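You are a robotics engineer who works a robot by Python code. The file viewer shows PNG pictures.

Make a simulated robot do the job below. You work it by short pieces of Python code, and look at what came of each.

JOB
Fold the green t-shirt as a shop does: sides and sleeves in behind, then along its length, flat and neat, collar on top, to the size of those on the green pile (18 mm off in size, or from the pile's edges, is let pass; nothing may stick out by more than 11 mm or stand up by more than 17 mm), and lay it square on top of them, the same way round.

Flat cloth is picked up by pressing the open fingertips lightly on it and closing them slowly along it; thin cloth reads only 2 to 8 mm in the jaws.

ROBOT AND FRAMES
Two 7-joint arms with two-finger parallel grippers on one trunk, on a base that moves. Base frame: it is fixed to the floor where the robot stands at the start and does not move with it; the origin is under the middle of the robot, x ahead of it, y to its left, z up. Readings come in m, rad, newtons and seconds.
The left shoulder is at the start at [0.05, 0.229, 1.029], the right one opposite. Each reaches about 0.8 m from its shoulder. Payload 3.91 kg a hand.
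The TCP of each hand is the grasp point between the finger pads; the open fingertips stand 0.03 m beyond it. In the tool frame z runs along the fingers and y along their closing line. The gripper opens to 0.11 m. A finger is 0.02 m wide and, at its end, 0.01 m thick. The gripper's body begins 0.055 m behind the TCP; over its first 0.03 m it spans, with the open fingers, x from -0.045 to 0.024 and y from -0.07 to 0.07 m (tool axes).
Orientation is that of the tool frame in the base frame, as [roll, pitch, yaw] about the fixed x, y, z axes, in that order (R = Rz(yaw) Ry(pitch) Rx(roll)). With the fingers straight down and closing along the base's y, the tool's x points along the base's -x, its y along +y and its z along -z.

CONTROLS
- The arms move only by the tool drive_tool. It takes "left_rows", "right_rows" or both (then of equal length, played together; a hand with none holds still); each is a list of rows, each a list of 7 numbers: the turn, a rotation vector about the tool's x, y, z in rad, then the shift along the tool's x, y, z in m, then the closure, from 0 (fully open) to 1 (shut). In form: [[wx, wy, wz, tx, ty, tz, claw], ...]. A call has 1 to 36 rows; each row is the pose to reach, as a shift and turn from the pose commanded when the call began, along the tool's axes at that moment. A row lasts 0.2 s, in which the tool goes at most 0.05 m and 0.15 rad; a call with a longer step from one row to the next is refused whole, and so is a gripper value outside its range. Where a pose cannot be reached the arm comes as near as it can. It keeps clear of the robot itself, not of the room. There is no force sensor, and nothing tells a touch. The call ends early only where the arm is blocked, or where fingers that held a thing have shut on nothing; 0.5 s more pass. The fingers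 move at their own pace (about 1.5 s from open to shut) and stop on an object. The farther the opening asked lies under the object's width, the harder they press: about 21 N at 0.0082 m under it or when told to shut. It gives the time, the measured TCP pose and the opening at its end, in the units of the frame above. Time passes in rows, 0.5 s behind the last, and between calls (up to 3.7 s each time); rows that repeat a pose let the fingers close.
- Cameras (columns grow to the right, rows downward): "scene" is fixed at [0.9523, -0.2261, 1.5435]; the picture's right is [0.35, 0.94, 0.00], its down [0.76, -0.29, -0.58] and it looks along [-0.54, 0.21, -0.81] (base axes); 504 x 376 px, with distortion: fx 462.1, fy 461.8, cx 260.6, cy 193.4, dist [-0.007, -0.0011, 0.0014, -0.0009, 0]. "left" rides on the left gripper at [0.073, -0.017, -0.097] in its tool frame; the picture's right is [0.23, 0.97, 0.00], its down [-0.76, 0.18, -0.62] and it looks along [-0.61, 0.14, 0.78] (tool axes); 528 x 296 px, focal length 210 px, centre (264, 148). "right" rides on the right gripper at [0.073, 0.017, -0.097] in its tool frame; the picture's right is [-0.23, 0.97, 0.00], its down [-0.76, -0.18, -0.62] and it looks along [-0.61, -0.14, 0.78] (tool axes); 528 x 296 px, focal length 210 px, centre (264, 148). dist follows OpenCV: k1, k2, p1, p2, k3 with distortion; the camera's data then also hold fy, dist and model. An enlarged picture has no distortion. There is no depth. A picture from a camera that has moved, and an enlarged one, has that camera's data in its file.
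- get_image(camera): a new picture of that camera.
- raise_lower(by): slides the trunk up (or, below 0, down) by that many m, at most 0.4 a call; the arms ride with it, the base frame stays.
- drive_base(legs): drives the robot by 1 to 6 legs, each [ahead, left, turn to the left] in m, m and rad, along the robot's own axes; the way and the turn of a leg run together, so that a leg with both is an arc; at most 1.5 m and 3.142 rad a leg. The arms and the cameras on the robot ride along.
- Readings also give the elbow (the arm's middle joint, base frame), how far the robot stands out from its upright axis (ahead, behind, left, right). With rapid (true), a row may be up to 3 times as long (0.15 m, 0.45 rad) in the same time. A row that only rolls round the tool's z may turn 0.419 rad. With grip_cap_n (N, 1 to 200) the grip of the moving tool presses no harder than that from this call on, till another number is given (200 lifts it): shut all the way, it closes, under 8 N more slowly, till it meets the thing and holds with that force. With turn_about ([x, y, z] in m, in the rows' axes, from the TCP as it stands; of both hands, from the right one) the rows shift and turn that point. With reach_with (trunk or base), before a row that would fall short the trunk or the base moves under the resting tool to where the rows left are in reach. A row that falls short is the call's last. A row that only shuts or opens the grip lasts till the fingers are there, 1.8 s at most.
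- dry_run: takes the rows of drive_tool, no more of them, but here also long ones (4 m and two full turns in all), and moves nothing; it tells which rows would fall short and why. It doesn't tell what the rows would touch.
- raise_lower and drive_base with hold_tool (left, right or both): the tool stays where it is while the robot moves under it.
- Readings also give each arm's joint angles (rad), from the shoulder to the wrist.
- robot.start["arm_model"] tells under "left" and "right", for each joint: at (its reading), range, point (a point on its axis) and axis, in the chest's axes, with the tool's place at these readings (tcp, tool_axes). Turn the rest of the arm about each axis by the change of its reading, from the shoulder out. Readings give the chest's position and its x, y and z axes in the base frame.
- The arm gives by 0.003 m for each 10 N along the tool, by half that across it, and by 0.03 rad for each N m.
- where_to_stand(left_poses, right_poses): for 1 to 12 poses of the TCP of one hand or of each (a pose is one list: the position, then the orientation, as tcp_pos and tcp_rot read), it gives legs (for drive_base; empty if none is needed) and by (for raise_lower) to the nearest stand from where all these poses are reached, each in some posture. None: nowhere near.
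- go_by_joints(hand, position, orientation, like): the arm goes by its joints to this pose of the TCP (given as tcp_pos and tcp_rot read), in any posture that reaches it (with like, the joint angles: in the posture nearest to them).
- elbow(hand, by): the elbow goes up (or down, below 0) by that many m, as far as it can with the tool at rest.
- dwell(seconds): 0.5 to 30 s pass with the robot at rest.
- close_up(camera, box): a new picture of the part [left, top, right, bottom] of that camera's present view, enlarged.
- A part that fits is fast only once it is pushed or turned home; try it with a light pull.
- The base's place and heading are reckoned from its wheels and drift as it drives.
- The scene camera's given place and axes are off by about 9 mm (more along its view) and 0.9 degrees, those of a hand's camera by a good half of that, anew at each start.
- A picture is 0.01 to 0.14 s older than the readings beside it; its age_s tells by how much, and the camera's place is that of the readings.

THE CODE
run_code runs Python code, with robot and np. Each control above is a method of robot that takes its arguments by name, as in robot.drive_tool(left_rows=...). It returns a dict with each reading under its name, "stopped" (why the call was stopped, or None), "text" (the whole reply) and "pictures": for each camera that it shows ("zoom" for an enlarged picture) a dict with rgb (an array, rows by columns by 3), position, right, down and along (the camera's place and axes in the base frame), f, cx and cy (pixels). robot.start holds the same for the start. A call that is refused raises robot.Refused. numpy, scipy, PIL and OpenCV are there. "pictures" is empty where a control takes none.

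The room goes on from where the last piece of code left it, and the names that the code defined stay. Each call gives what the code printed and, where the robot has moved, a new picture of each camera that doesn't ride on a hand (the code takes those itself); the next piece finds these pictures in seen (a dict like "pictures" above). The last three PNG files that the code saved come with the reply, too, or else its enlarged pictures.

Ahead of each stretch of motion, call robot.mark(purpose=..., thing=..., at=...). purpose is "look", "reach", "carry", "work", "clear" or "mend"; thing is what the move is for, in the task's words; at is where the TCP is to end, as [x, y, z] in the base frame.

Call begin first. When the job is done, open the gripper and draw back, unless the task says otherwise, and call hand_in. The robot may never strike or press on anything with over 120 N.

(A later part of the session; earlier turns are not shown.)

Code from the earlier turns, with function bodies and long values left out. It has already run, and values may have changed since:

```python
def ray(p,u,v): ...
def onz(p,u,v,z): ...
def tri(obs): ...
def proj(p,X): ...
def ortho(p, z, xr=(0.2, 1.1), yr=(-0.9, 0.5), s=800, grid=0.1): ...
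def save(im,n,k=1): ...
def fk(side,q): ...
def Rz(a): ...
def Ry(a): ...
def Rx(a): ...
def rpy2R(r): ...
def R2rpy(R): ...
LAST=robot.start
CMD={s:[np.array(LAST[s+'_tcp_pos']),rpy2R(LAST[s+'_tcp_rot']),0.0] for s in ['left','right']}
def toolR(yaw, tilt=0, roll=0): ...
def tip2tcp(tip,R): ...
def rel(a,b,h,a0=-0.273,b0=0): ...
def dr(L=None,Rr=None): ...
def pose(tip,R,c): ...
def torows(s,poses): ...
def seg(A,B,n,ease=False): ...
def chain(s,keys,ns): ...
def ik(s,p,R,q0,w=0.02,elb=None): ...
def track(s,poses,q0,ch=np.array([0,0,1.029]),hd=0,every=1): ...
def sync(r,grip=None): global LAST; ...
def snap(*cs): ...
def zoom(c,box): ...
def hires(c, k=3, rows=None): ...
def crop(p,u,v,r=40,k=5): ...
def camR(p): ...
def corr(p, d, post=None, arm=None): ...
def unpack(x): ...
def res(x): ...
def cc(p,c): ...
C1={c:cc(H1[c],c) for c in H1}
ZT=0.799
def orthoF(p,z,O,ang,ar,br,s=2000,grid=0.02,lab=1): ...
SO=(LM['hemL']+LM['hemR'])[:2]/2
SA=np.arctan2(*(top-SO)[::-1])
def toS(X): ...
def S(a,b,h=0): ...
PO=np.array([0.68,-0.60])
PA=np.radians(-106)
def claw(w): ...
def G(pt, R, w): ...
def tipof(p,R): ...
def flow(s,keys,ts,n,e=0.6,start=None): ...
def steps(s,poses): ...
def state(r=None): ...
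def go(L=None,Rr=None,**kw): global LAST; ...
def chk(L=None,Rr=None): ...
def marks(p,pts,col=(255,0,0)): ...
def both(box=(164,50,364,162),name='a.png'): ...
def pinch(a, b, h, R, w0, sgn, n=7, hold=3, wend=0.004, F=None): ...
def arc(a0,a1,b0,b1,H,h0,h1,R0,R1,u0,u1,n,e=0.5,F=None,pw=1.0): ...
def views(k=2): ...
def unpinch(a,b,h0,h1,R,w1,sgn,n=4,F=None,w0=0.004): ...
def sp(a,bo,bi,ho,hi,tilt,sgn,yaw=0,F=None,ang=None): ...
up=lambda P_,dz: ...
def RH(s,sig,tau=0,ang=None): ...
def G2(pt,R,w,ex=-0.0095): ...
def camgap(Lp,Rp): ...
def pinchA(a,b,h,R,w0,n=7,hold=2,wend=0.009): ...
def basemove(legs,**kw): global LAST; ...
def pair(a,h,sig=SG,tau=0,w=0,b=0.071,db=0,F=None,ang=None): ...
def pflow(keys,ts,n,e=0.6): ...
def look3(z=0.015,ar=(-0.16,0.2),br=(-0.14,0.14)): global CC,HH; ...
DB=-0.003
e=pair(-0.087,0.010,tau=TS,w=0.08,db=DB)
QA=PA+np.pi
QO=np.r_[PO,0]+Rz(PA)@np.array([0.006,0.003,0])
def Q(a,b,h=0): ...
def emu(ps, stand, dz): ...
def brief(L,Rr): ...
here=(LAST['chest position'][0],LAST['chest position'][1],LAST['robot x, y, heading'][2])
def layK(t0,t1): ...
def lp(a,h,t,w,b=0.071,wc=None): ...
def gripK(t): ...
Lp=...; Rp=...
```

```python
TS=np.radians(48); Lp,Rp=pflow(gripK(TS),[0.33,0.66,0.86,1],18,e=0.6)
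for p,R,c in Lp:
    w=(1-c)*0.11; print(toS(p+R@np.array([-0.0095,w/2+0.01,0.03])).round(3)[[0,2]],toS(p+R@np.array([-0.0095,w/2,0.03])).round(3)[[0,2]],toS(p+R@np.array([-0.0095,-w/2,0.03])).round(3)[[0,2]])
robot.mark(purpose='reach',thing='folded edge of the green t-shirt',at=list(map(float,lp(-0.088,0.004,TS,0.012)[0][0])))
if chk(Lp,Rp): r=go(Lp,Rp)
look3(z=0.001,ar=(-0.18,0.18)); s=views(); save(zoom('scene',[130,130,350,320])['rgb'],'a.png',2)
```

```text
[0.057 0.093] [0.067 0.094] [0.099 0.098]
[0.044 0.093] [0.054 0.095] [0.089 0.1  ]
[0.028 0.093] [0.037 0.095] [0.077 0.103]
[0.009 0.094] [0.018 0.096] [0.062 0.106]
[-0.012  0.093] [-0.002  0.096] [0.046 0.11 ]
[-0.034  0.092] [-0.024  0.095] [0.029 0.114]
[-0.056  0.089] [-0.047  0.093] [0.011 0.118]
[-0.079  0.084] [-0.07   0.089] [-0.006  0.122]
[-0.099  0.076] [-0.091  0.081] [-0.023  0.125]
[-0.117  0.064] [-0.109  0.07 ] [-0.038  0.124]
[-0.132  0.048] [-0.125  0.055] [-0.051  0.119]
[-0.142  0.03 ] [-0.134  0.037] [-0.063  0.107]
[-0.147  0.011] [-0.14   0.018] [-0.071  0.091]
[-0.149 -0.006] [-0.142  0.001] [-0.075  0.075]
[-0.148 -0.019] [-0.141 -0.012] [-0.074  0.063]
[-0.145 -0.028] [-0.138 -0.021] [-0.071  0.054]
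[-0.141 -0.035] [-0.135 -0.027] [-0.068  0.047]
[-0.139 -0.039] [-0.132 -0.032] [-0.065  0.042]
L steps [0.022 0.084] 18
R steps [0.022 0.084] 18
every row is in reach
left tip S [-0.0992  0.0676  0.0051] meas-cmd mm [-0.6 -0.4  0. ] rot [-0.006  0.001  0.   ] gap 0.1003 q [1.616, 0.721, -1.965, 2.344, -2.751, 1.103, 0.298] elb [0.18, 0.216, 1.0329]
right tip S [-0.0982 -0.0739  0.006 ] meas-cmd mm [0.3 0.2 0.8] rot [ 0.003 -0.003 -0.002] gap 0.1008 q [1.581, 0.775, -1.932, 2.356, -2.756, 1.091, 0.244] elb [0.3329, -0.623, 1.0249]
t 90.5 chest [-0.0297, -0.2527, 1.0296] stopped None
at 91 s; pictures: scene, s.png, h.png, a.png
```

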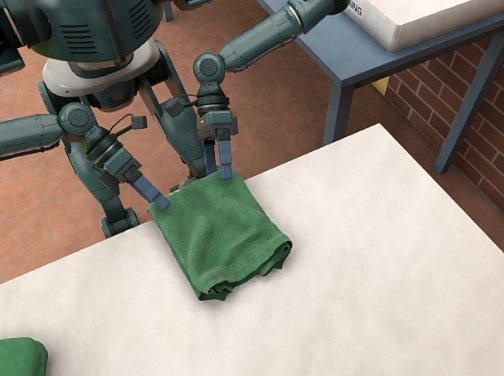

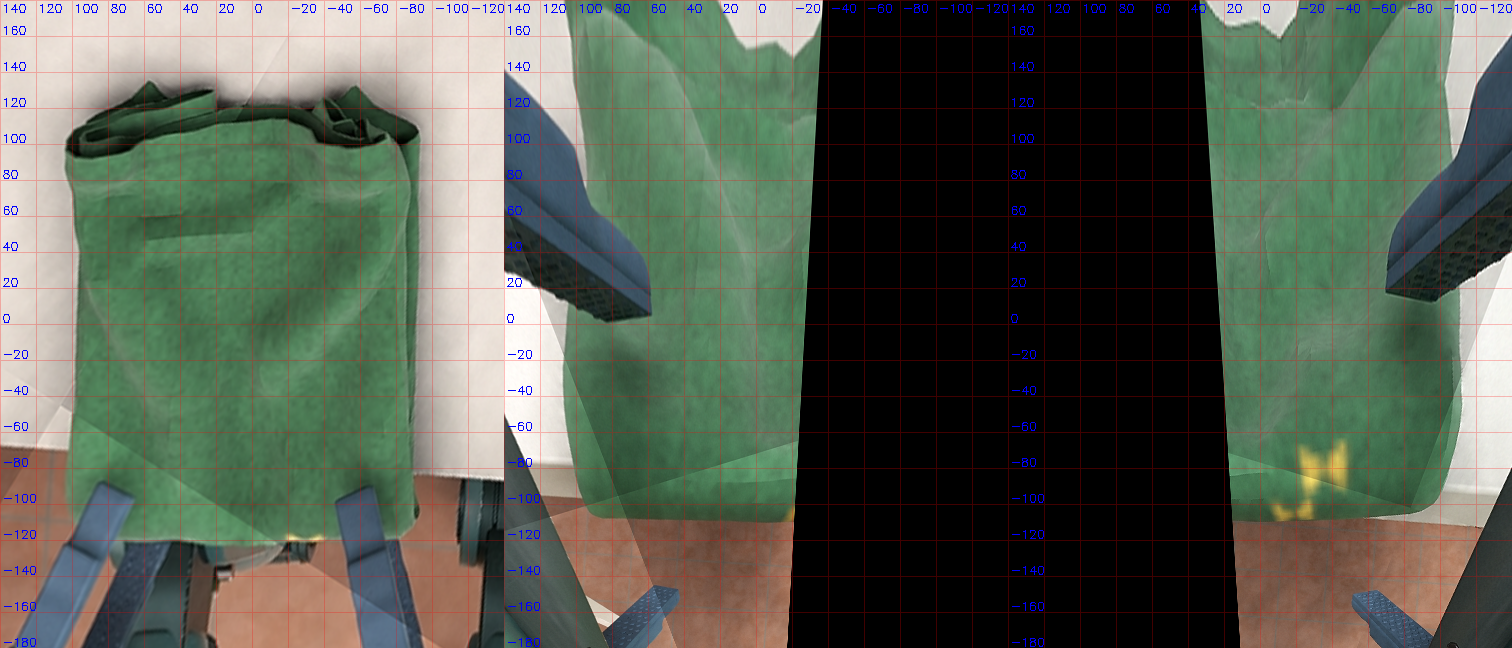

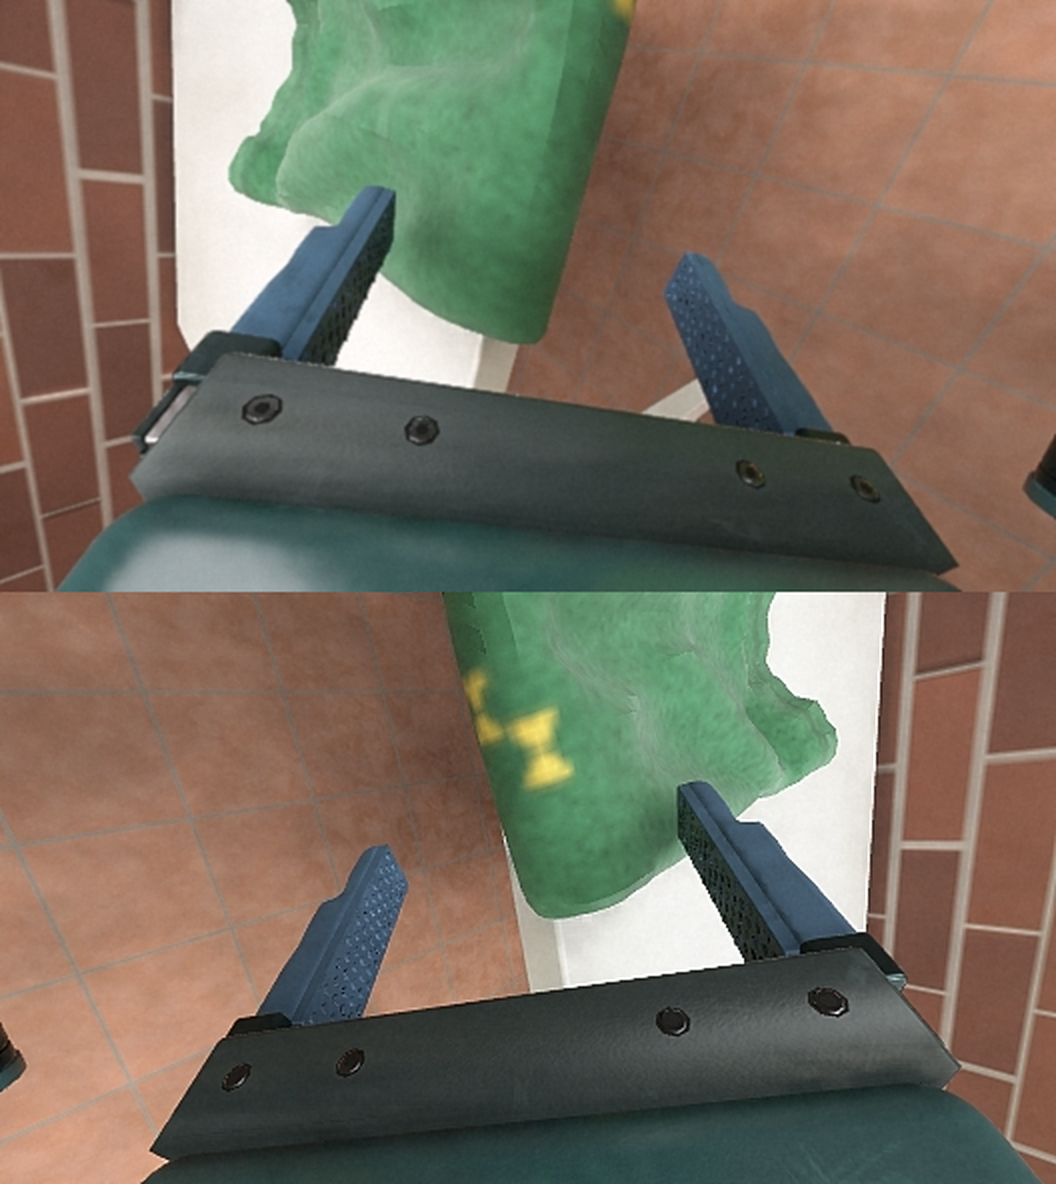

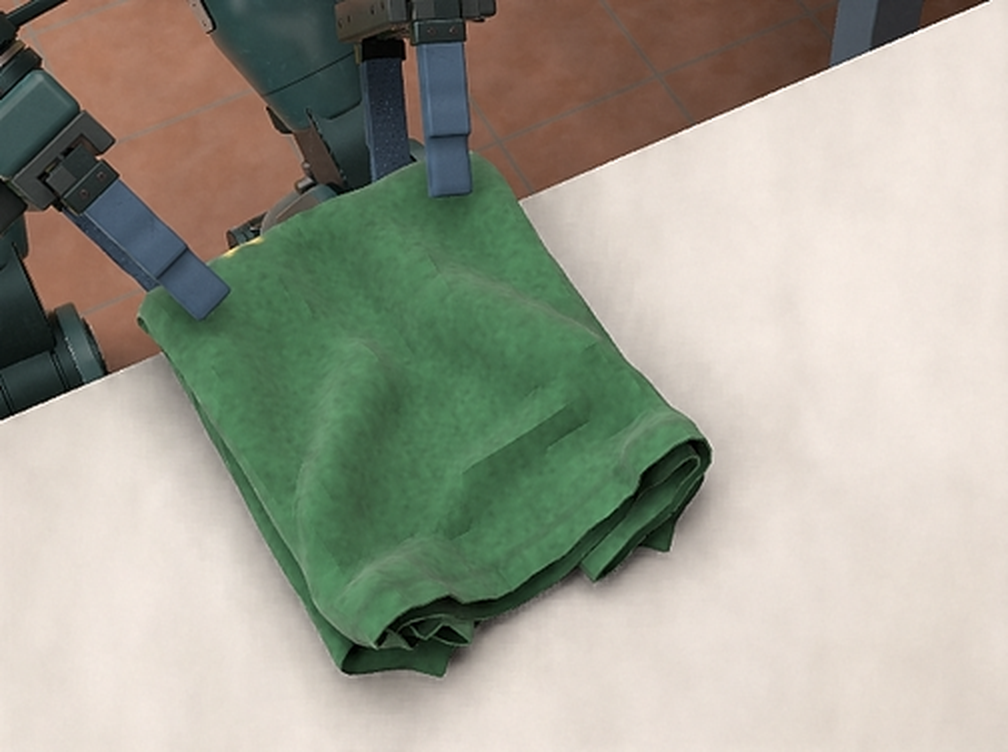

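```python
Lp=[];Rp=[]
for a,h,w,wc in [(-0.122,-0.032,0.1,None),(-0.108,-0.031,0.098,None),(-0.099,-0.025,0.09,None),(-0.096,-0.014,0.078,None),(-0.095,-0.004,0.066,None),(-0.093,0.003,0.054,None),(-0.091,0.004,0.043,None),(-0.091,0.004,0.033,None),(-0.091,0.004,0.024,None),(-0.091,0.004,0.016,None),(-0.091,0.004,0.011,0.008),(-0.091,0.004,0.011,0.0),(-0.091,0.004,0.011,0.0)]:
    k=lp(a,h,TS,w,wc=wc); Lp.append(k[0]); Rp.append(k[1])
if chk(Lp,Rp): r=go(Lp,Rp)
s=views(); save(zoom('scene',[130,130,350,320])['rgb'],'a.png',2)
```

```text
L steps [0.013 0.   ] 13
R steps [0.013 0.   ] 13
every row is in reach
left tip S [-0.0878  0.0677  0.0085] meas-cmd mm [-0.4 -0.3  0.4] rot [-0.005 -0.001  0.001] gap 0.0089 q [1.637, 0.719, -1.96, 2.313, -2.719, 1.073, 0.279] elb [0.1799, 0.215, 1.037]
right tip S [-0.0863 -0.074   0.0093] meas-cmd mm [0.9 0.1 1.1] rot [ 0.004 -0.007 -0.   ] gap 0.0089 q [1.607, 0.771, -1.934, 2.323, -2.73, 1.058, 0.232] elb [0.3329, -0.6219, 1.03]
t 93.8 chest [-0.0298, -0.2526, 1.028] stopped None
at 94 s; pictures: scene, h.png, a.png
```

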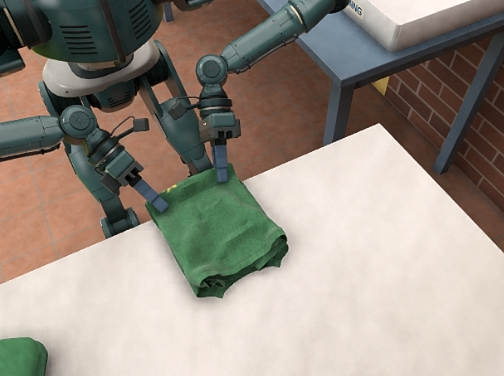

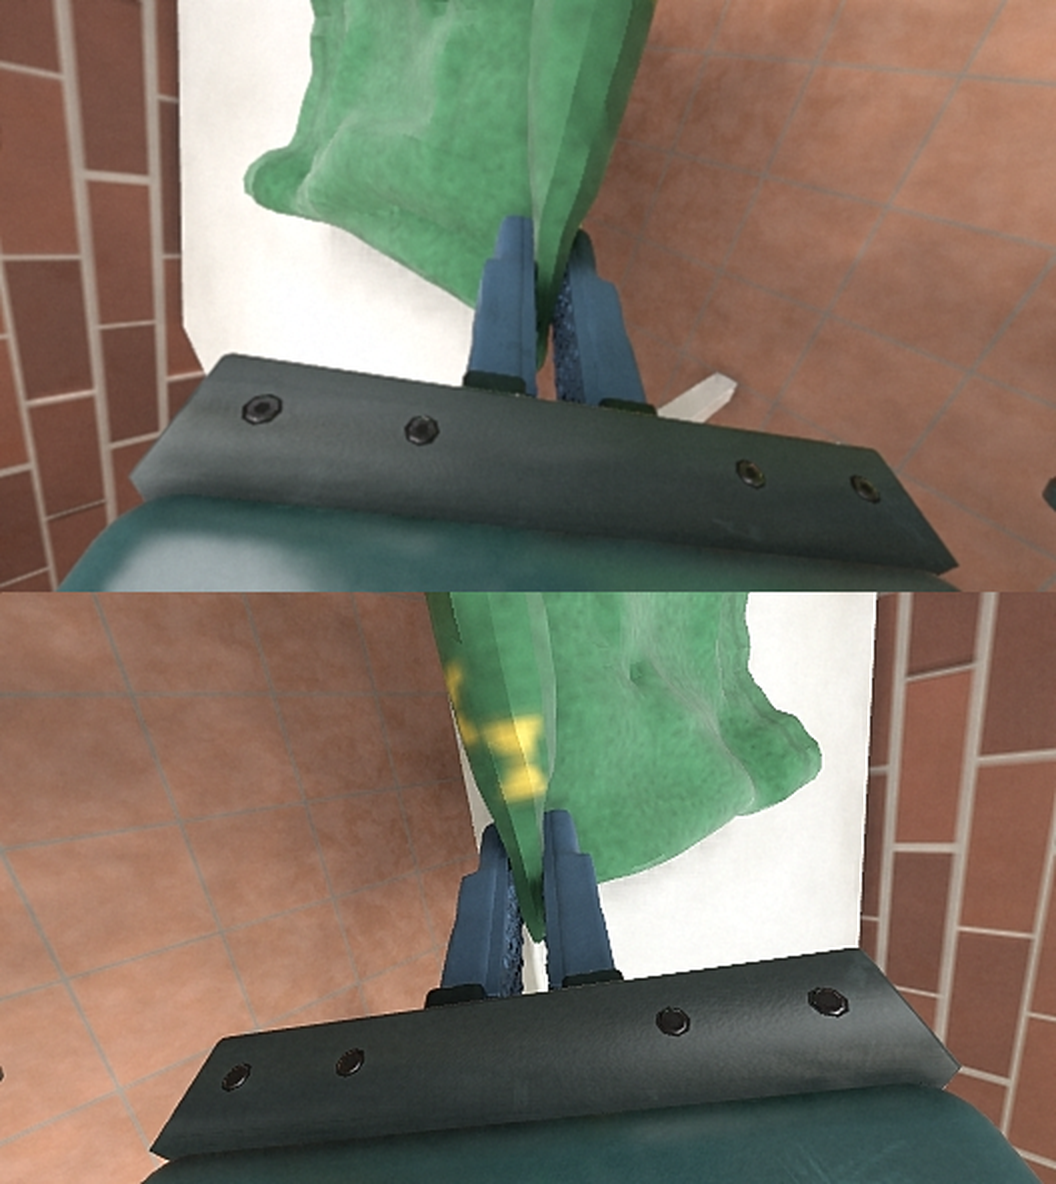

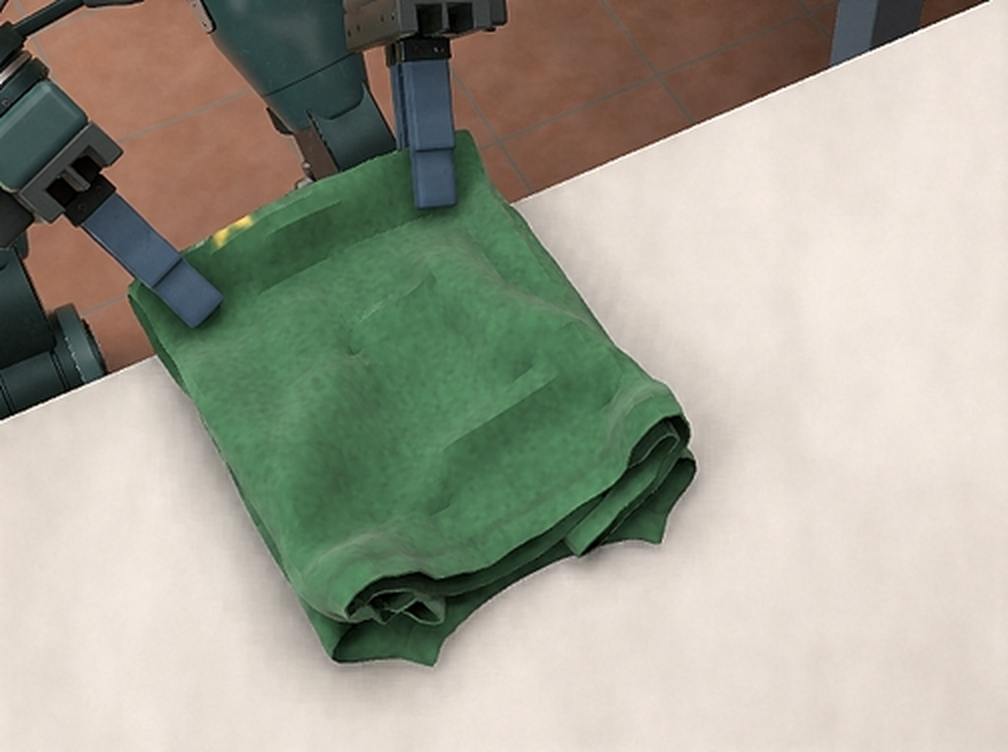

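```python
H10=hires('scene',2); save(orthoF(cc(H10,'scene'),ZT+0.005,SO,SA,(-0.18,0.18),(-0.14,0.14),s=2000),'s.png')
liftK=[pair(-0.075,0.06,tau=0.72,db=DB),pair(-0.04,0.15,tau=0.42,db=DB),pair(-0.01,0.225,tau=0.1,db=DB),pair(-0.03,0.295,tau=0,db=DB)]
LpA,RpA=pflow(liftK,[0.22,0.5,0.77,1],18,e=0.7)
print(brief(LpA,RpA))
for dz in [0,0.06]:
  for stand in [(0.26,-0.52,0.3),(0.265,-0.55,0.3),(0.26,-0.52,0.22),(0.25,-0.55,0.38)]:
    for t0,t1 in [(-0.25,-0.6),(-0.25,-0.7)]:
        Ks=layK(t0,t1)
        KL=emu([liftK[1][0],liftK[3][0]],here,dz)+emu([k[0] for k in Ks],stand,dz); KR=emu([liftK[1][1],liftK[3][1]],here,dz)+emu([k[1] for k in Ks],stand,dz)
        ns=[3,3,10,3,3,3,2]
        print(dz,stand,t0,t1,brief(chain('left',KL,ns),chain('right',KR,ns)))
```

```text
every row is in reach
0 (0.26, -0.52, 0.3) -0.25 -0.6 left hand would fall short: row 16 (row 16: the arm would meet the robot's body; short by 0.02 m and 0.052 rad | right hand would fall short: row 15, 16, 17, 27 (row 15: joint 3, 6 at its end (1 is at the shoulder); short by 0.011 m and 0.035 rad; the last pose is in reach with the trunk moved by 0.05 m
0 (0.26, -0.52, 0.3) -0.25 -0.7 left hand would fall short: row 16 (row 16: the arm would meet the robot's body; short by 0.02 m and 0.052 rad | right hand would fall short: row 15, 16, 17, 26, 27 (row 15: joint 3, 6 at its end (1 is at the shoulder); short by 0.011 m and 0.035 rad; no clear posture reaches the last pose from here; it does with the base 0.1 m ahead and 0.0 to the left; it does with the tool turned by [0.419, -0.297, -0.14] rad about the base axes
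0 (0.265, -0.55, 0.3) -0.25 -0.6 right hand would fall short: row 16, 26, 27 (row 16: joint 3, 6 at its end (1 is at the shoulder); short by 0.02 m and 0.07 rad; no clear posture reaches the last pose from here; it does with the base 0.1 m ahead and 0.0 to the left; it does with the tool turned by [0.419, -0.279, -0.157] rad about the base axes
0 (0.265, -0.55, 0.3) -0.25 -0.7 right hand would fall short: row 16, 25, 26, 27 (row 16: joint 3, 6 at its end (1 is at the shoulder); short by 0.02 m and 0.07 rad; no clear posture reaches the last pose from here; it does with the base 0.1 m ahead and 0.0 to the left; it does with the tool turned by [0.419, -0.297, -0.14] rad about the base axes
0 (0.26, -0.52, 0.22) -0.25 -0.6 right hand would fall short: row 16, 26, 27 (row 16: joint 3, 6 at its end (1 is at the shoulder); short by 0.028 m and 0.105 rad; no clear posture reaches the last pose from here; it does with the base 0.1 m ahead and 0.0 to the left; it does with the tool turned by [0.436, -0.244, -0.157] rad about the base axes
0 (0.26, -0.52, 0.22) -0.25 -0.7 right hand would fall short: row 16, 25, 26, 27 (row 16: joint 3, 6 at its end (1 is at the shoulder); short by 0.028 m and 0.105 rad; no clear posture reaches the last pose from here; it does with the base 0.1 m ahead and 0.0 to the left; it does with the tool turned by [0.227, -0.454, 0.14] rad about the base axes
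0 (0.25, -0.55, 0.38) -0.25 -0.6 right hand would fall short: row 15, 16, 17, 27 (row 15: joint 3, 6 at its end (1 is at the shoulder); short by 0.011 m and 0.035 rad; no clear posture reaches the last pose from here; it does with the base 0.1 m ahead and 0.0 to the left; it does with the tool turned by [0.401, -0.314, -0.157] rad about the base axes
0 (0.25, -0.55, 0.38) -0.25 -0.7 right hand would fall short: row 15, 16, 17, 25, 26, 27 (row 15: joint 3, 6 at its end (1 is at the shoulder); short by 0.011 m and 0.035 rad; no clear posture reaches the last pose from here; it does with the base 0.1 m ahead and 0.0 to the left; it does with the tool turned by [0.384, -0.332, -0.14] rad about the base axes
0.06 (0.26, -0.52, 0.3) -0.25 -0.6 left hand would fall short: row 16 (row 16: the arm would meet the robot's body; short by 0.004 m and 0.017 rad
0.06 (0.26, -0.52, 0.3) -0.25 -0.7 left hand would fall short: row 16 (row 16: the arm would meet the robot's body; short by 0.004 m and 0.017 rad | right hand would fall short: row 26, 27 (row 26: joint 3, 6 at its end (1 is at the shoulder); short by 0.006 m and 0.0 rad; no clear posture reaches the last pose from here; it does with the base 0.1 m ahead and 0.0 to the left; it does with the tool turned by [0.419, -0.297, -0.14] rad about the base axes
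0.06 (0.265, -0.55, 0.3) -0.25 -0.6 right hand would fall short: row 27 (row 27: joint 3, 6 at its end (1 is at the shoulder); short by 0.018 m and 0.0 rad; no clear posture reaches the last pose from here; it does with the base 0.1 m ahead and 0.0 to the left; it does with the tool turned by [0.419, -0.279, -0.157] rad about the base axes
0.06 (0.265, -0.55, 0.3) -0.25 -0.7 right hand would fall short: row 26, 27 (row 26: joint 3, 6 at its end (1 is at the shoulder); short by 0.022 m and 0.0 rad; no clear posture reaches the last pose from here; it does with the base 0.1 m ahead and 0.0 to the left; it does with the tool turned by [0.419, -0.297, -0.14] rad about the base axes
0.06 (0.26, -0.52, 0.22) -0.25 -0.6 right hand would fall short: row 27 (row 27: joint 3, 6 at its end (1 is at the shoulder); short by 0.025 m and 0.0 rad; no clear posture reaches the last pose from here; it does with the base 0.1 m ahead and 0.0 to the left; it does with the tool turned by [0.436, -0.244, -0.157] rad about the base axes
0.06 (0.26, -0.52, 0.22) -0.25 -0.7 right hand would fall short: row 25, 26, 27 (row 25: joint 3, 6 at its end (1 is at the shoulder); short by 0.007 m and 0.017 rad; no clear posture reaches the last pose from here; it does with the base 0.1 m ahead and 0.0 to the left; it does with the tool turned by [0.436, -0.262, -0.14] rad about the base axes
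0.06 (0.25, -0.55, 0.38) -0.25 -0.6 right hand would fall short: row 27 (row 27: joint 3, 6 at its end (1 is at the shoulder); short by 0.01 m and 0.0 rad; no clear posture reaches the last pose from here; it does with the base 0.1 m ahead and 0.0 to the left; it does with the tool turned by [0.401, -0.314, -0.157] rad about the base axes
0.06 (0.25, -0.55, 0.38) -0.25 -0.7 right hand would fall short: row 26, 27 (row 26: joint 3, 6 at its end (1 is at the shoulder); short by 0.013 m and 0.0 rad; no clear posture reaches the last pose from here; it does with the base 0.1 m ahead and 0.0 to the left; it does with the tool turned by [0.384, -0.332, -0.14] rad about the base axes
at 94 s; pictures: scene, s.png
```

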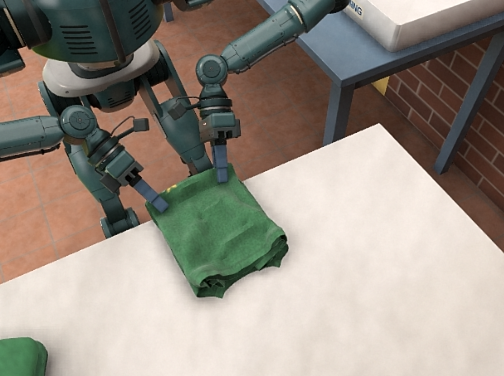

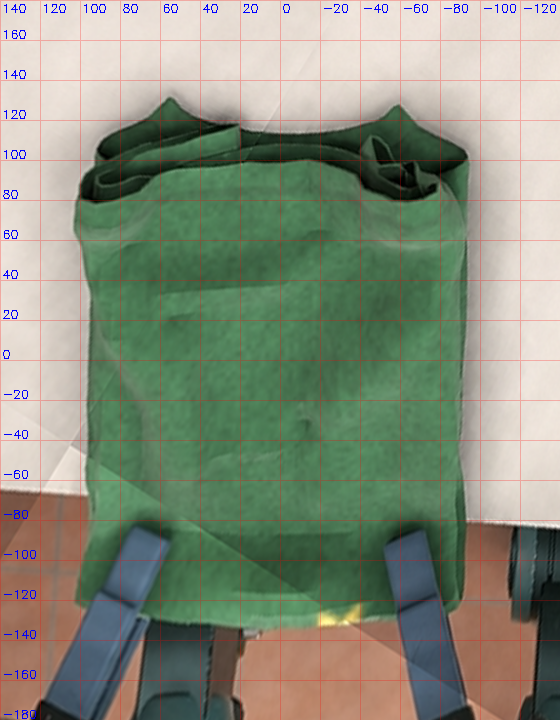

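```python
liftK=[pair(-0.075,0.055,tau=0.70,db=DB),pair(-0.04,0.13,tau=0.38,db=DB),pair(0.005,0.195,tau=0.0,db=DB)]
LpA,RpA=pflow(liftK,[0.3,0.65,1],15,e=0.7)
print(brief(LpA,RpA))
for dz in [0.10,0.13]:
  for stand in [(0.26,-0.52,0.3),(0.26,-0.50,0.27),(0.255,-0.50,0.33)]:
    for t0,t1 in [(-0.3,-0.6),(-0.3,-0.7)]:
        Ks=layK(t0,t1)
        KL=[liftK[1][0],liftK[2][0]]+emu([k[0] for k in Ks],stand,dz); KR=[liftK[1][1],liftK[2][1]]+emu([k[1] for k in Ks],stand,dz)
        ns=[3,3,10,3,3,3,2]
        print(dz,stand,t0,t1,brief(chain('left',KL,ns),chain('right',KR,ns))[:260])
```

```text
every row is in reach
0.1 (0.26, -0.52, 0.3) -0.3 -0.6 every row is in reach
0.1 (0.26, -0.52, 0.3) -0.3 -0.7 right hand would fall short: row 27 (row 27: joint 3, 6 at its end (1 is at the shoulder); short by 0.025 m and 0.0 rad; no clear posture reaches the last pose from here; it does with the base 0.1 m ahead and 0.0 to the left; it does with the tool turned by [0
0.1 (0.26, -0.5, 0.27) -0.3 -0.6 left hand would fall short: row 16 (row 16: the arm would meet the robot's body; short by 0.016 m and 0.035 rad
0.1 (0.26, -0.5, 0.27) -0.3 -0.7 left hand would fall short: row 16 (row 16: the arm would meet the robot's body; short by 0.016 m and 0.035 rad | right hand would fall short: row 27 (row 27: joint 3, 6 at its end (1 is at the shoulder); short by 0.02 m and 0.0 rad; no clear posture reaches t
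0.1 (0.255, -0.5, 0.33) -0.3 -0.6 left hand would fall short: row 16 (row 16: the arm would meet the robot's body; short by 0.035 m and 0.07 rad
0.1 (0.255, -0.5, 0.33) -0.3 -0.7 left hand would fall short: row 16 (row 16: the arm would meet the robot's body; short by 0.035 m and 0.07 rad | right hand would fall short: row 27 (row 27: joint 3, 6 at its end (1 is at the shoulder); short by 0.007 m and 0.0 rad; no clear posture reaches t
0.13 (0.26, -0.52, 0.3) -0.3 -0.6 every row is in reach
0.13 (0.26, -0.52, 0.3) -0.3 -0.7 right hand would fall short: row 27 (row 27: joint 3, 6 at its end (1 is at the shoulder); short by 0.026 m and 0.0 rad; no clear posture reaches the last pose from here; it does with the base 0.1 m ahead and 0.0 to the left; it does with the tool turned by [0
0.13 (0.26, -0.5, 0.27) -0.3 -0.6 left hand would fall short: row 16 (row 16: the arm would meet the robot's body; short by 0.023 m and 0.052 rad
0.13 (0.26, -0.5, 0.27) -0.3 -0.7 left hand would fall short: row 16 (row 16: the arm would meet the robot's body; short by 0.023 m and 0.052 rad | right hand would fall short: row 27 (row 27: joint 3, 6 at its end (1 is at the shoulder); short by 0.022 m and 0.0 rad; no clear posture reaches 
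0.13 (0.255, -0.5, 0.33) -0.3 -0.6 left hand would fall short: row 16 (row 16: joint 2 at its end (1 is at the shoulder); short by 0.024 m and 0.052 rad
0.13 (0.255, -0.5, 0.33) -0.3 -0.7 left hand would fall short: row 16 (row 16: joint 2 at its end (1 is at the shoulder); short by 0.024 m and 0.052 rad | right hand would fall short: row 27 (row 27: joint 3, 6 at its end (1 is at the shoulder); short by 0.007 m and 0.0 rad; no clear posture re
at 94 s; pictures: scene
```

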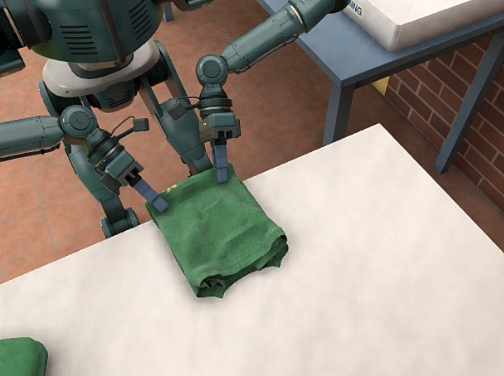

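```python
def rideup(by):
    global LAST
    off={s:(CMD[s][0]-np.array(LAST[s+'_tcp_pos']),CMD[s][1]@rpy2R(LAST[s+'_tcp_rot']).T) for s in CMD}
    r=robot.raise_lower(by=by); LAST=r
    for s in CMD: CMD[s]=[np.array(r[s+'_tcp_pos'])+off[s][0],off[s][1]@rpy2R(r[s+'_tcp_rot']),CMD[s][2]]
    state(r); return r
robot.mark(purpose='carry',thing='folded green t-shirt to the green pile',at=list(map(float,pair(0.09,0.068,tau=-0.6,F=Q,ang=QA)[0][0])))
print(steps('left',LpA))
r=go(LpA,RpA)
if not r['stopped'] and min(r['left_finger_gap'],r['right_finger_gap'])>0.005: r=rideup(0.10)
s=views(); save(zoom('scene',[110,60,380,330])['rgb'],'a.png',2)
```

```text
(np.float64(0.024489085637776742), 0.09275070240158721)
left tip S [0.0053 0.0676 0.1943] meas-cmd mm [ 0.4 -0.2 -0.7] rot [-0.004  0.001 -0.003] gap 0.0084 q [1.946, 0.36, -1.644, 1.1, -1.026, 1.538, -0.792] elb [0.2302, 0.124, 1.135]
right tip S [ 0.0048 -0.075   0.1957] meas-cmd mm [-0.1 -1.1  0.7] rot [ 0.002 -0.    -0.001] gap 0.0082 q [1.939, 0.387, -1.627, 1.114, -1.044, 1.553, -0.798] elb [0.352, -0.512, 1.133]
t 97.3 chest [-0.0295, -0.2527, 1.0275] stopped None
left tip S [0.0055 0.0684 0.2938] meas-cmd mm [ 0.4 -0.2 -0.7] rot [-0.004  0.001 -0.003] gap 0.0084 q [1.953, 0.363, -1.66, 1.103, -1.016, 1.529, -0.796] elb [0.2301, 0.1242, 1.2371]
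right tip S [ 0.0051 -0.0743  0.2949] meas-cmd mm [-0.1 -1.1  0.7] rot [ 0.002 -0.    -0.001] gap 0.0082 q [1.953, 0.386, -1.655, 1.117, -1.025, 1.536, -0.805] elb [0.351, -0.5121, 1.2359]
t 99.2 chest [-0.0294, -0.2523, 1.128] stopped None
at 100 s; pictures: scene, h.png, a.png
```

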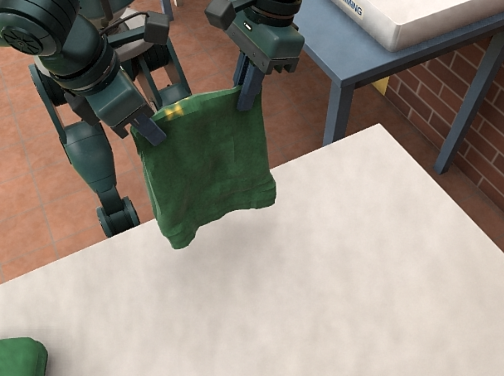

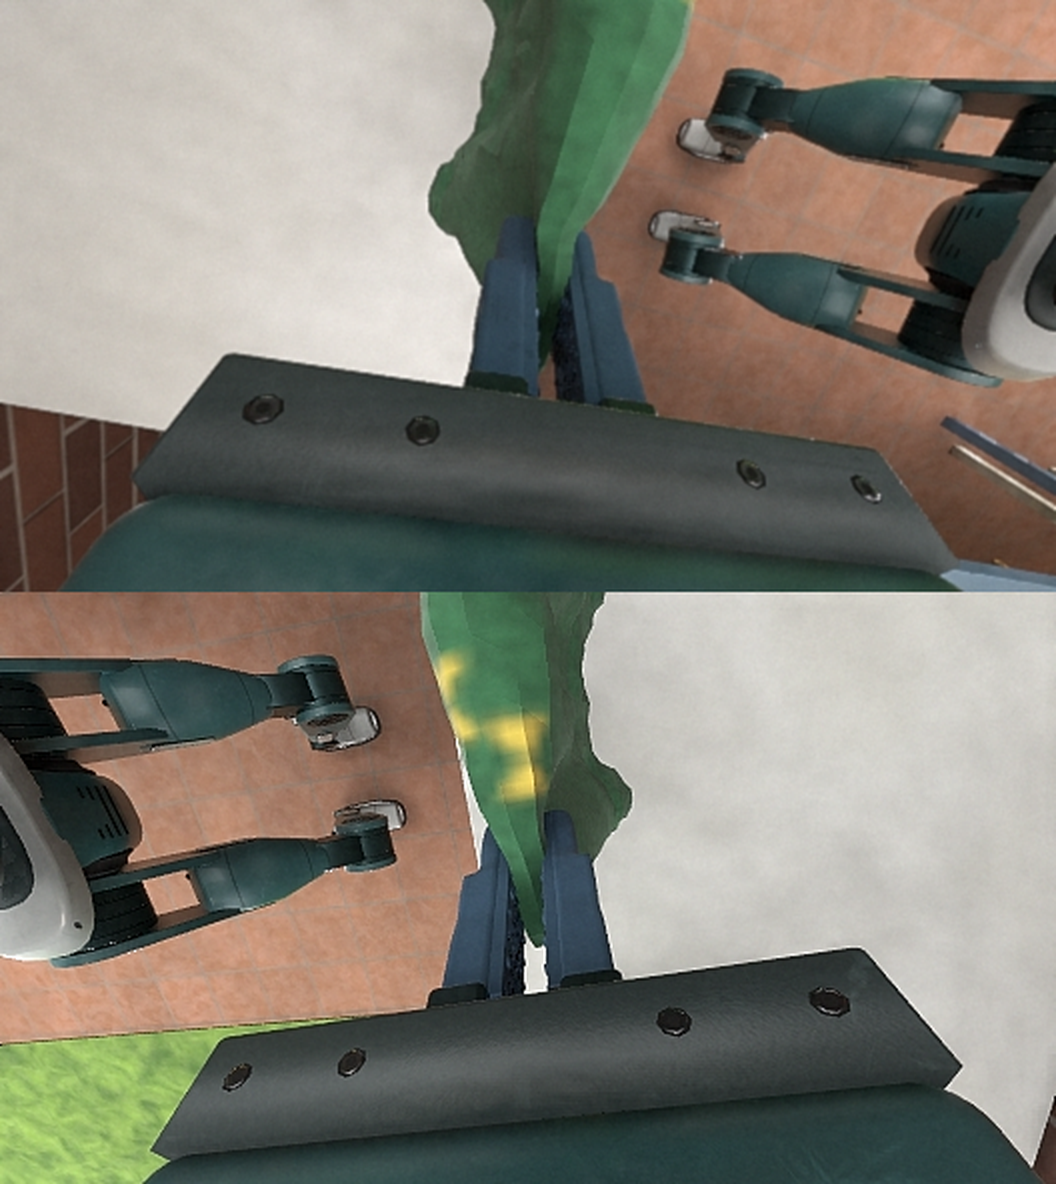

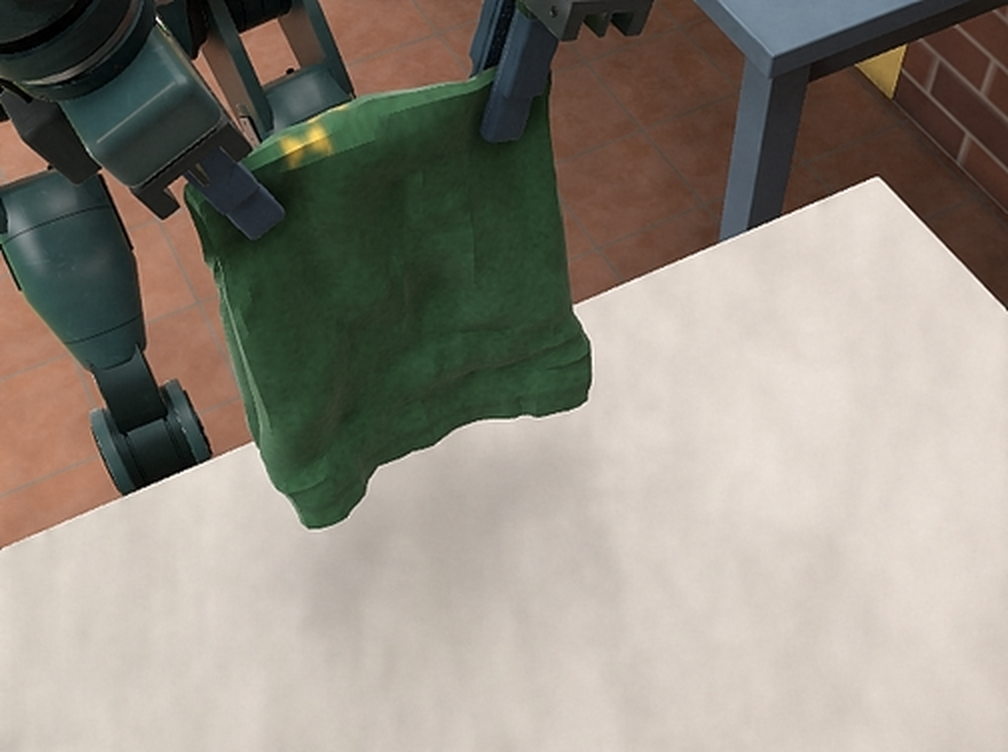

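```python
c=np.array(LAST['chest position']); th0=LAST['robot x, y, heading'][2]; dth=0.3-th0
d=np.array([0.258-c[0],-0.528-c[1],0]); v=Rz(-th0-dth/2)@d*0.99
r=basemove([[float(v[0]),float(v[1]),float(dth)]])
H11={c:hires(c,2) for c in ['left','right','scene']}; C11={c:cc(H11[c],c) for c in H11}
save(np.vstack([H11['left']['rgb'],H11['right']['rgb']]),'h.png')
save(np.hstack([orthoF(C11[c],0.847,QO,QA,(-0.18,0.18),(-0.14,0.14),s=1800) for c in ['scene','right']]+[orthoF(C1['right'],0.847,QO,QA,(-0.18,0.18),(-0.14,0.14),s=1800)]),'s.png')
```

```text
left tip S [ 0.2246 -0.1919  0.295 ] meas-cmd mm [ 0.4 -0.2 -0.7] rot [-0.004  0.001 -0.003] gap 0.0084 q [1.953, 0.361, -1.66, 1.103, -1.016, 1.529, -0.796] elb [0.4738, -0.121, 1.237]
right tip S [ 0.24   -0.3339  0.296 ] meas-cmd mm [-0.1 -1.1  0.7] rot [ 0.002 -0.    -0.001] gap 0.0082 q [1.953, 0.386, -1.655, 1.117, -1.023, 1.538, -0.803] elb [0.6649, -0.739, 1.2361]
t 107.5 chest [0.2578, -0.5228, 1.1279] stopped None
[0.2573, -0.5236, 0.306]
at 108 s; pictures: scene, h.png, s.png
```

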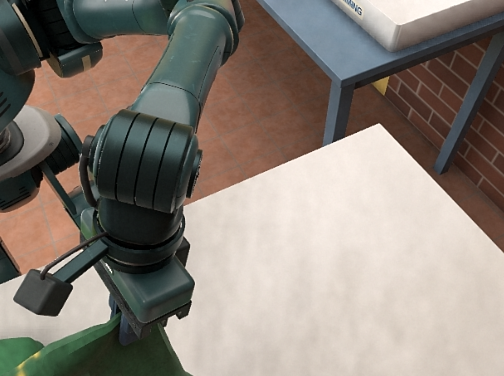

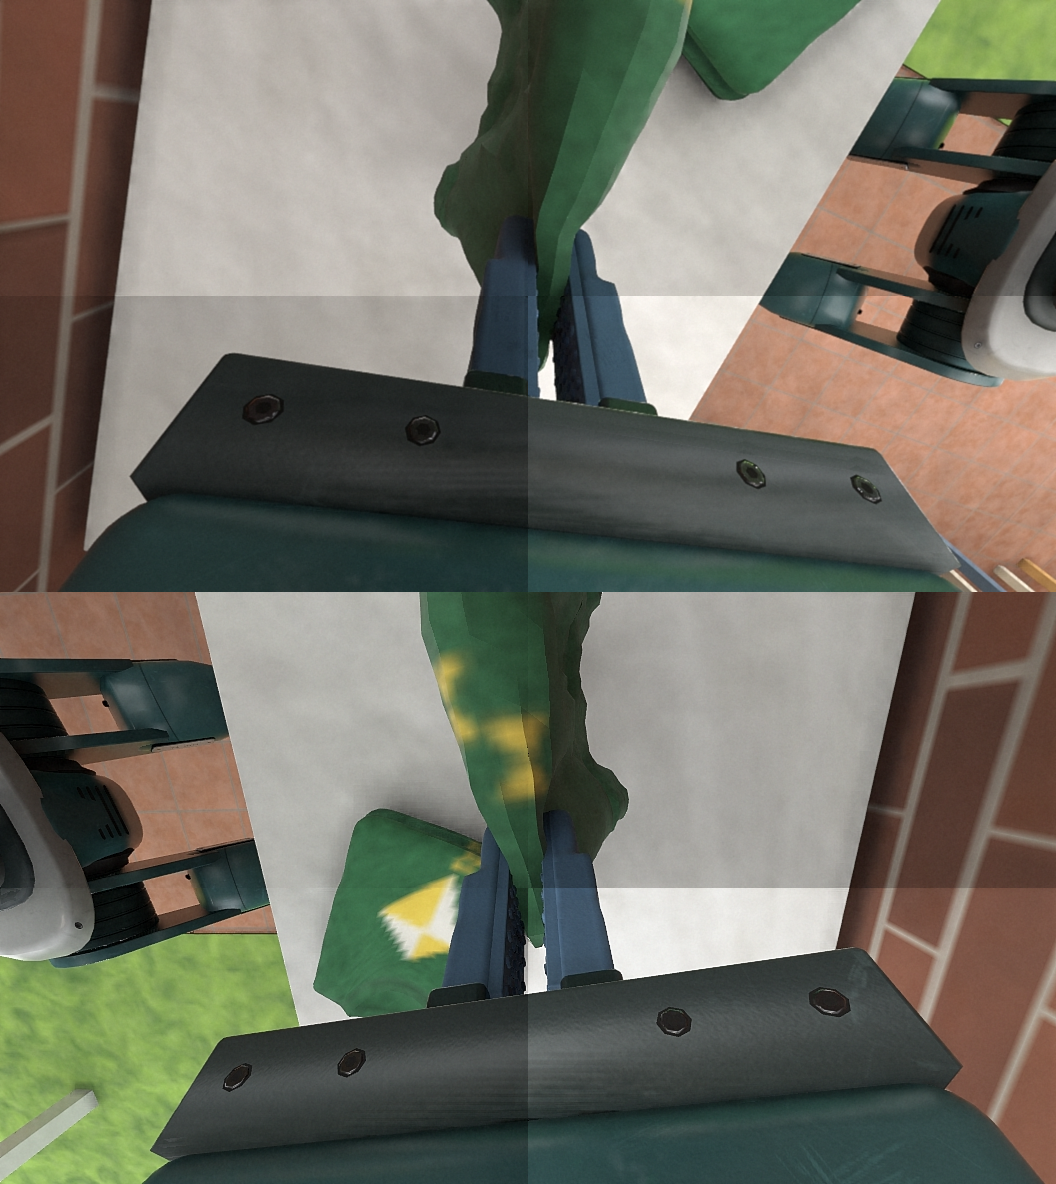

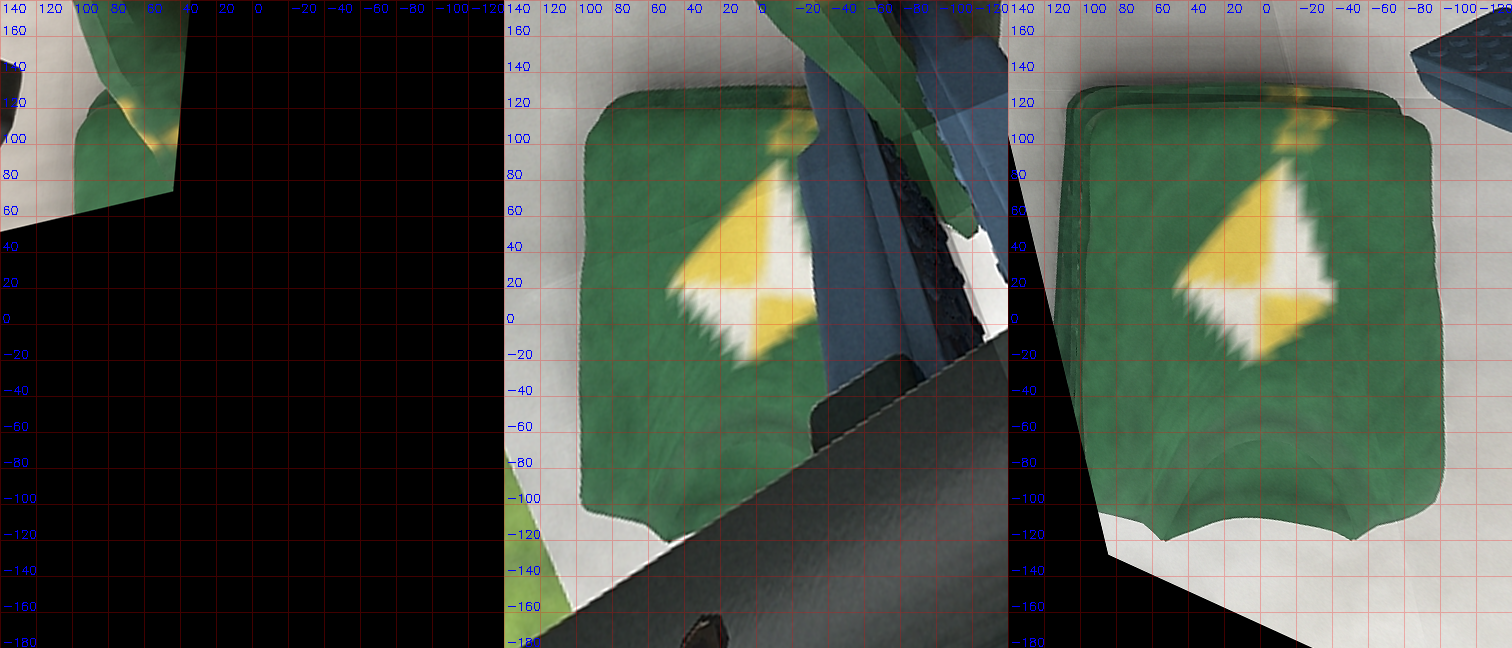

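```python
def toQ(X): return np.r_[(Rz(-QA)@(np.array(X)-np.r_[QO[:2],0]))[:2],X[2]-ZT]
def pairW(c,ang,tau,b=0.071,w=0):
    F=lambda a,b_,h: np.array(c)+Rz(ang)@np.array([a,b_,h]); return pair(0,0,tau=tau,F=F,ang=ang,b=b,w=w)
def PQ(a,h,tau,db=0,w=0,dang=0): return pairW(Q(a,db,h),QA+dang,tau,w=w)
tl,tr=[CMD[s][0]+CMD[s][1]@np.array([-0.0095,0,0.03]) for s in ['left','right']]
c0=(tl+tr)/2; ang0=np.arctan2(*(tl-tr)[1::-1])-np.pi/2; print(c0,ang0,np.linalg.norm(tl-tr))
def swing(a,tau,n=24,h=0.295):
    c1=Q(a,0,h); L=[];R=[]
    for i in range(1,n+1):
        t=i/n; u=3*t*t-2*t**3; u=0.15*t+0.85*u
        k=pairW(c0+(c1-c0)*u+np.array([0.02,0,0])*np.sin(np.pi*u),ang0+(QA-ang0)*u,tau*u); L.append(k[0]);R.append(k[1])
    return L,R
for a,t0 in [(-0.14,-0.3),(-0.14,-0.4),(-0.155,-0.4),(-0.155,-0.5)]:
    L_,R_=swing(a,t0,12)
    for k in [PQ(a,0.24,t0),PQ(-0.07,0.225,t0-0.03),PQ(0.02,0.16,-0.52),PQ(0.092,0.066,-0.58),PQ(0.125,0.08,-0.5)]:
        L_+=seg(L_[-1],k[0],4);R_+=seg(R_[-1],k[1],4)
    print(a,t0,brief(L_,R_)[:300])
```

```text
[ 0.786  -0.3628  1.0945] 0.30583098303342515 0.14231067035173053
-0.14 -0.3 every row is in reach
-0.14 -0.4 every row is in reach
-0.155 -0.4 every row is in reach
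-0.155 -0.5 every row is in reach
at 108 s; pictures: scene
```

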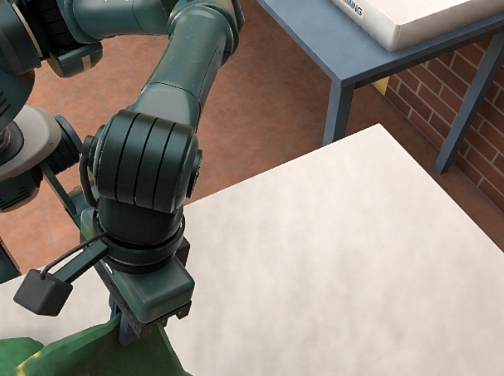

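```python
L_,R_=swing(-0.148,-0.32,22)
if chk(L_,R_): r=go(L_,R_)
def lookQ(z=0.847,ar=(-0.22,0.18),br=(-0.14,0.14),k=2,cams=('scene','left','right')):
    global HH,CC
    HH={c:hires(c,k) for c in cams}; CC={c:cc(HH[c],c) for c in HH}
    save(np.hstack([orthoF(CC[c],z,QO,QA,ar,br,s=1800) for c in cams]),'s.png')
    save(np.vstack([HH['left']['rgb'],HH['right']['rgb']]),'h.png',2/k)
lookQ(); C12=dict(CC)
```

```text
L steps [0.03  0.067] 22
R steps [0.022 0.067] 22
every row is in reach
left tip S [-0.0481 -0.5809  0.296 ] meas-cmd mm [-0.  -0.1  1. ] rot [-0.004 -0.001 -0.005] gap 0.0079 q [2.138, -0.38, -1.414, 1.422, -1.302, 1.18, 1.368] elb [0.5022, -0.3469, 1.281]
right tip S [ 0.0772 -0.6458  0.2939] meas-cmd mm [-1.  -0.8 -1. ] rot [ 0.006  0.002 -0.004] gap 0.0077 q [2.553, 0.93, -2.412, 1.632, -0.878, 2.009, -1.998] elb [0.5619, -0.9211, 1.282]
t 114.1 chest [0.2583, -0.5234, 1.1276] stopped None
at 116 s; pictures: scene, s.png, h.png
```

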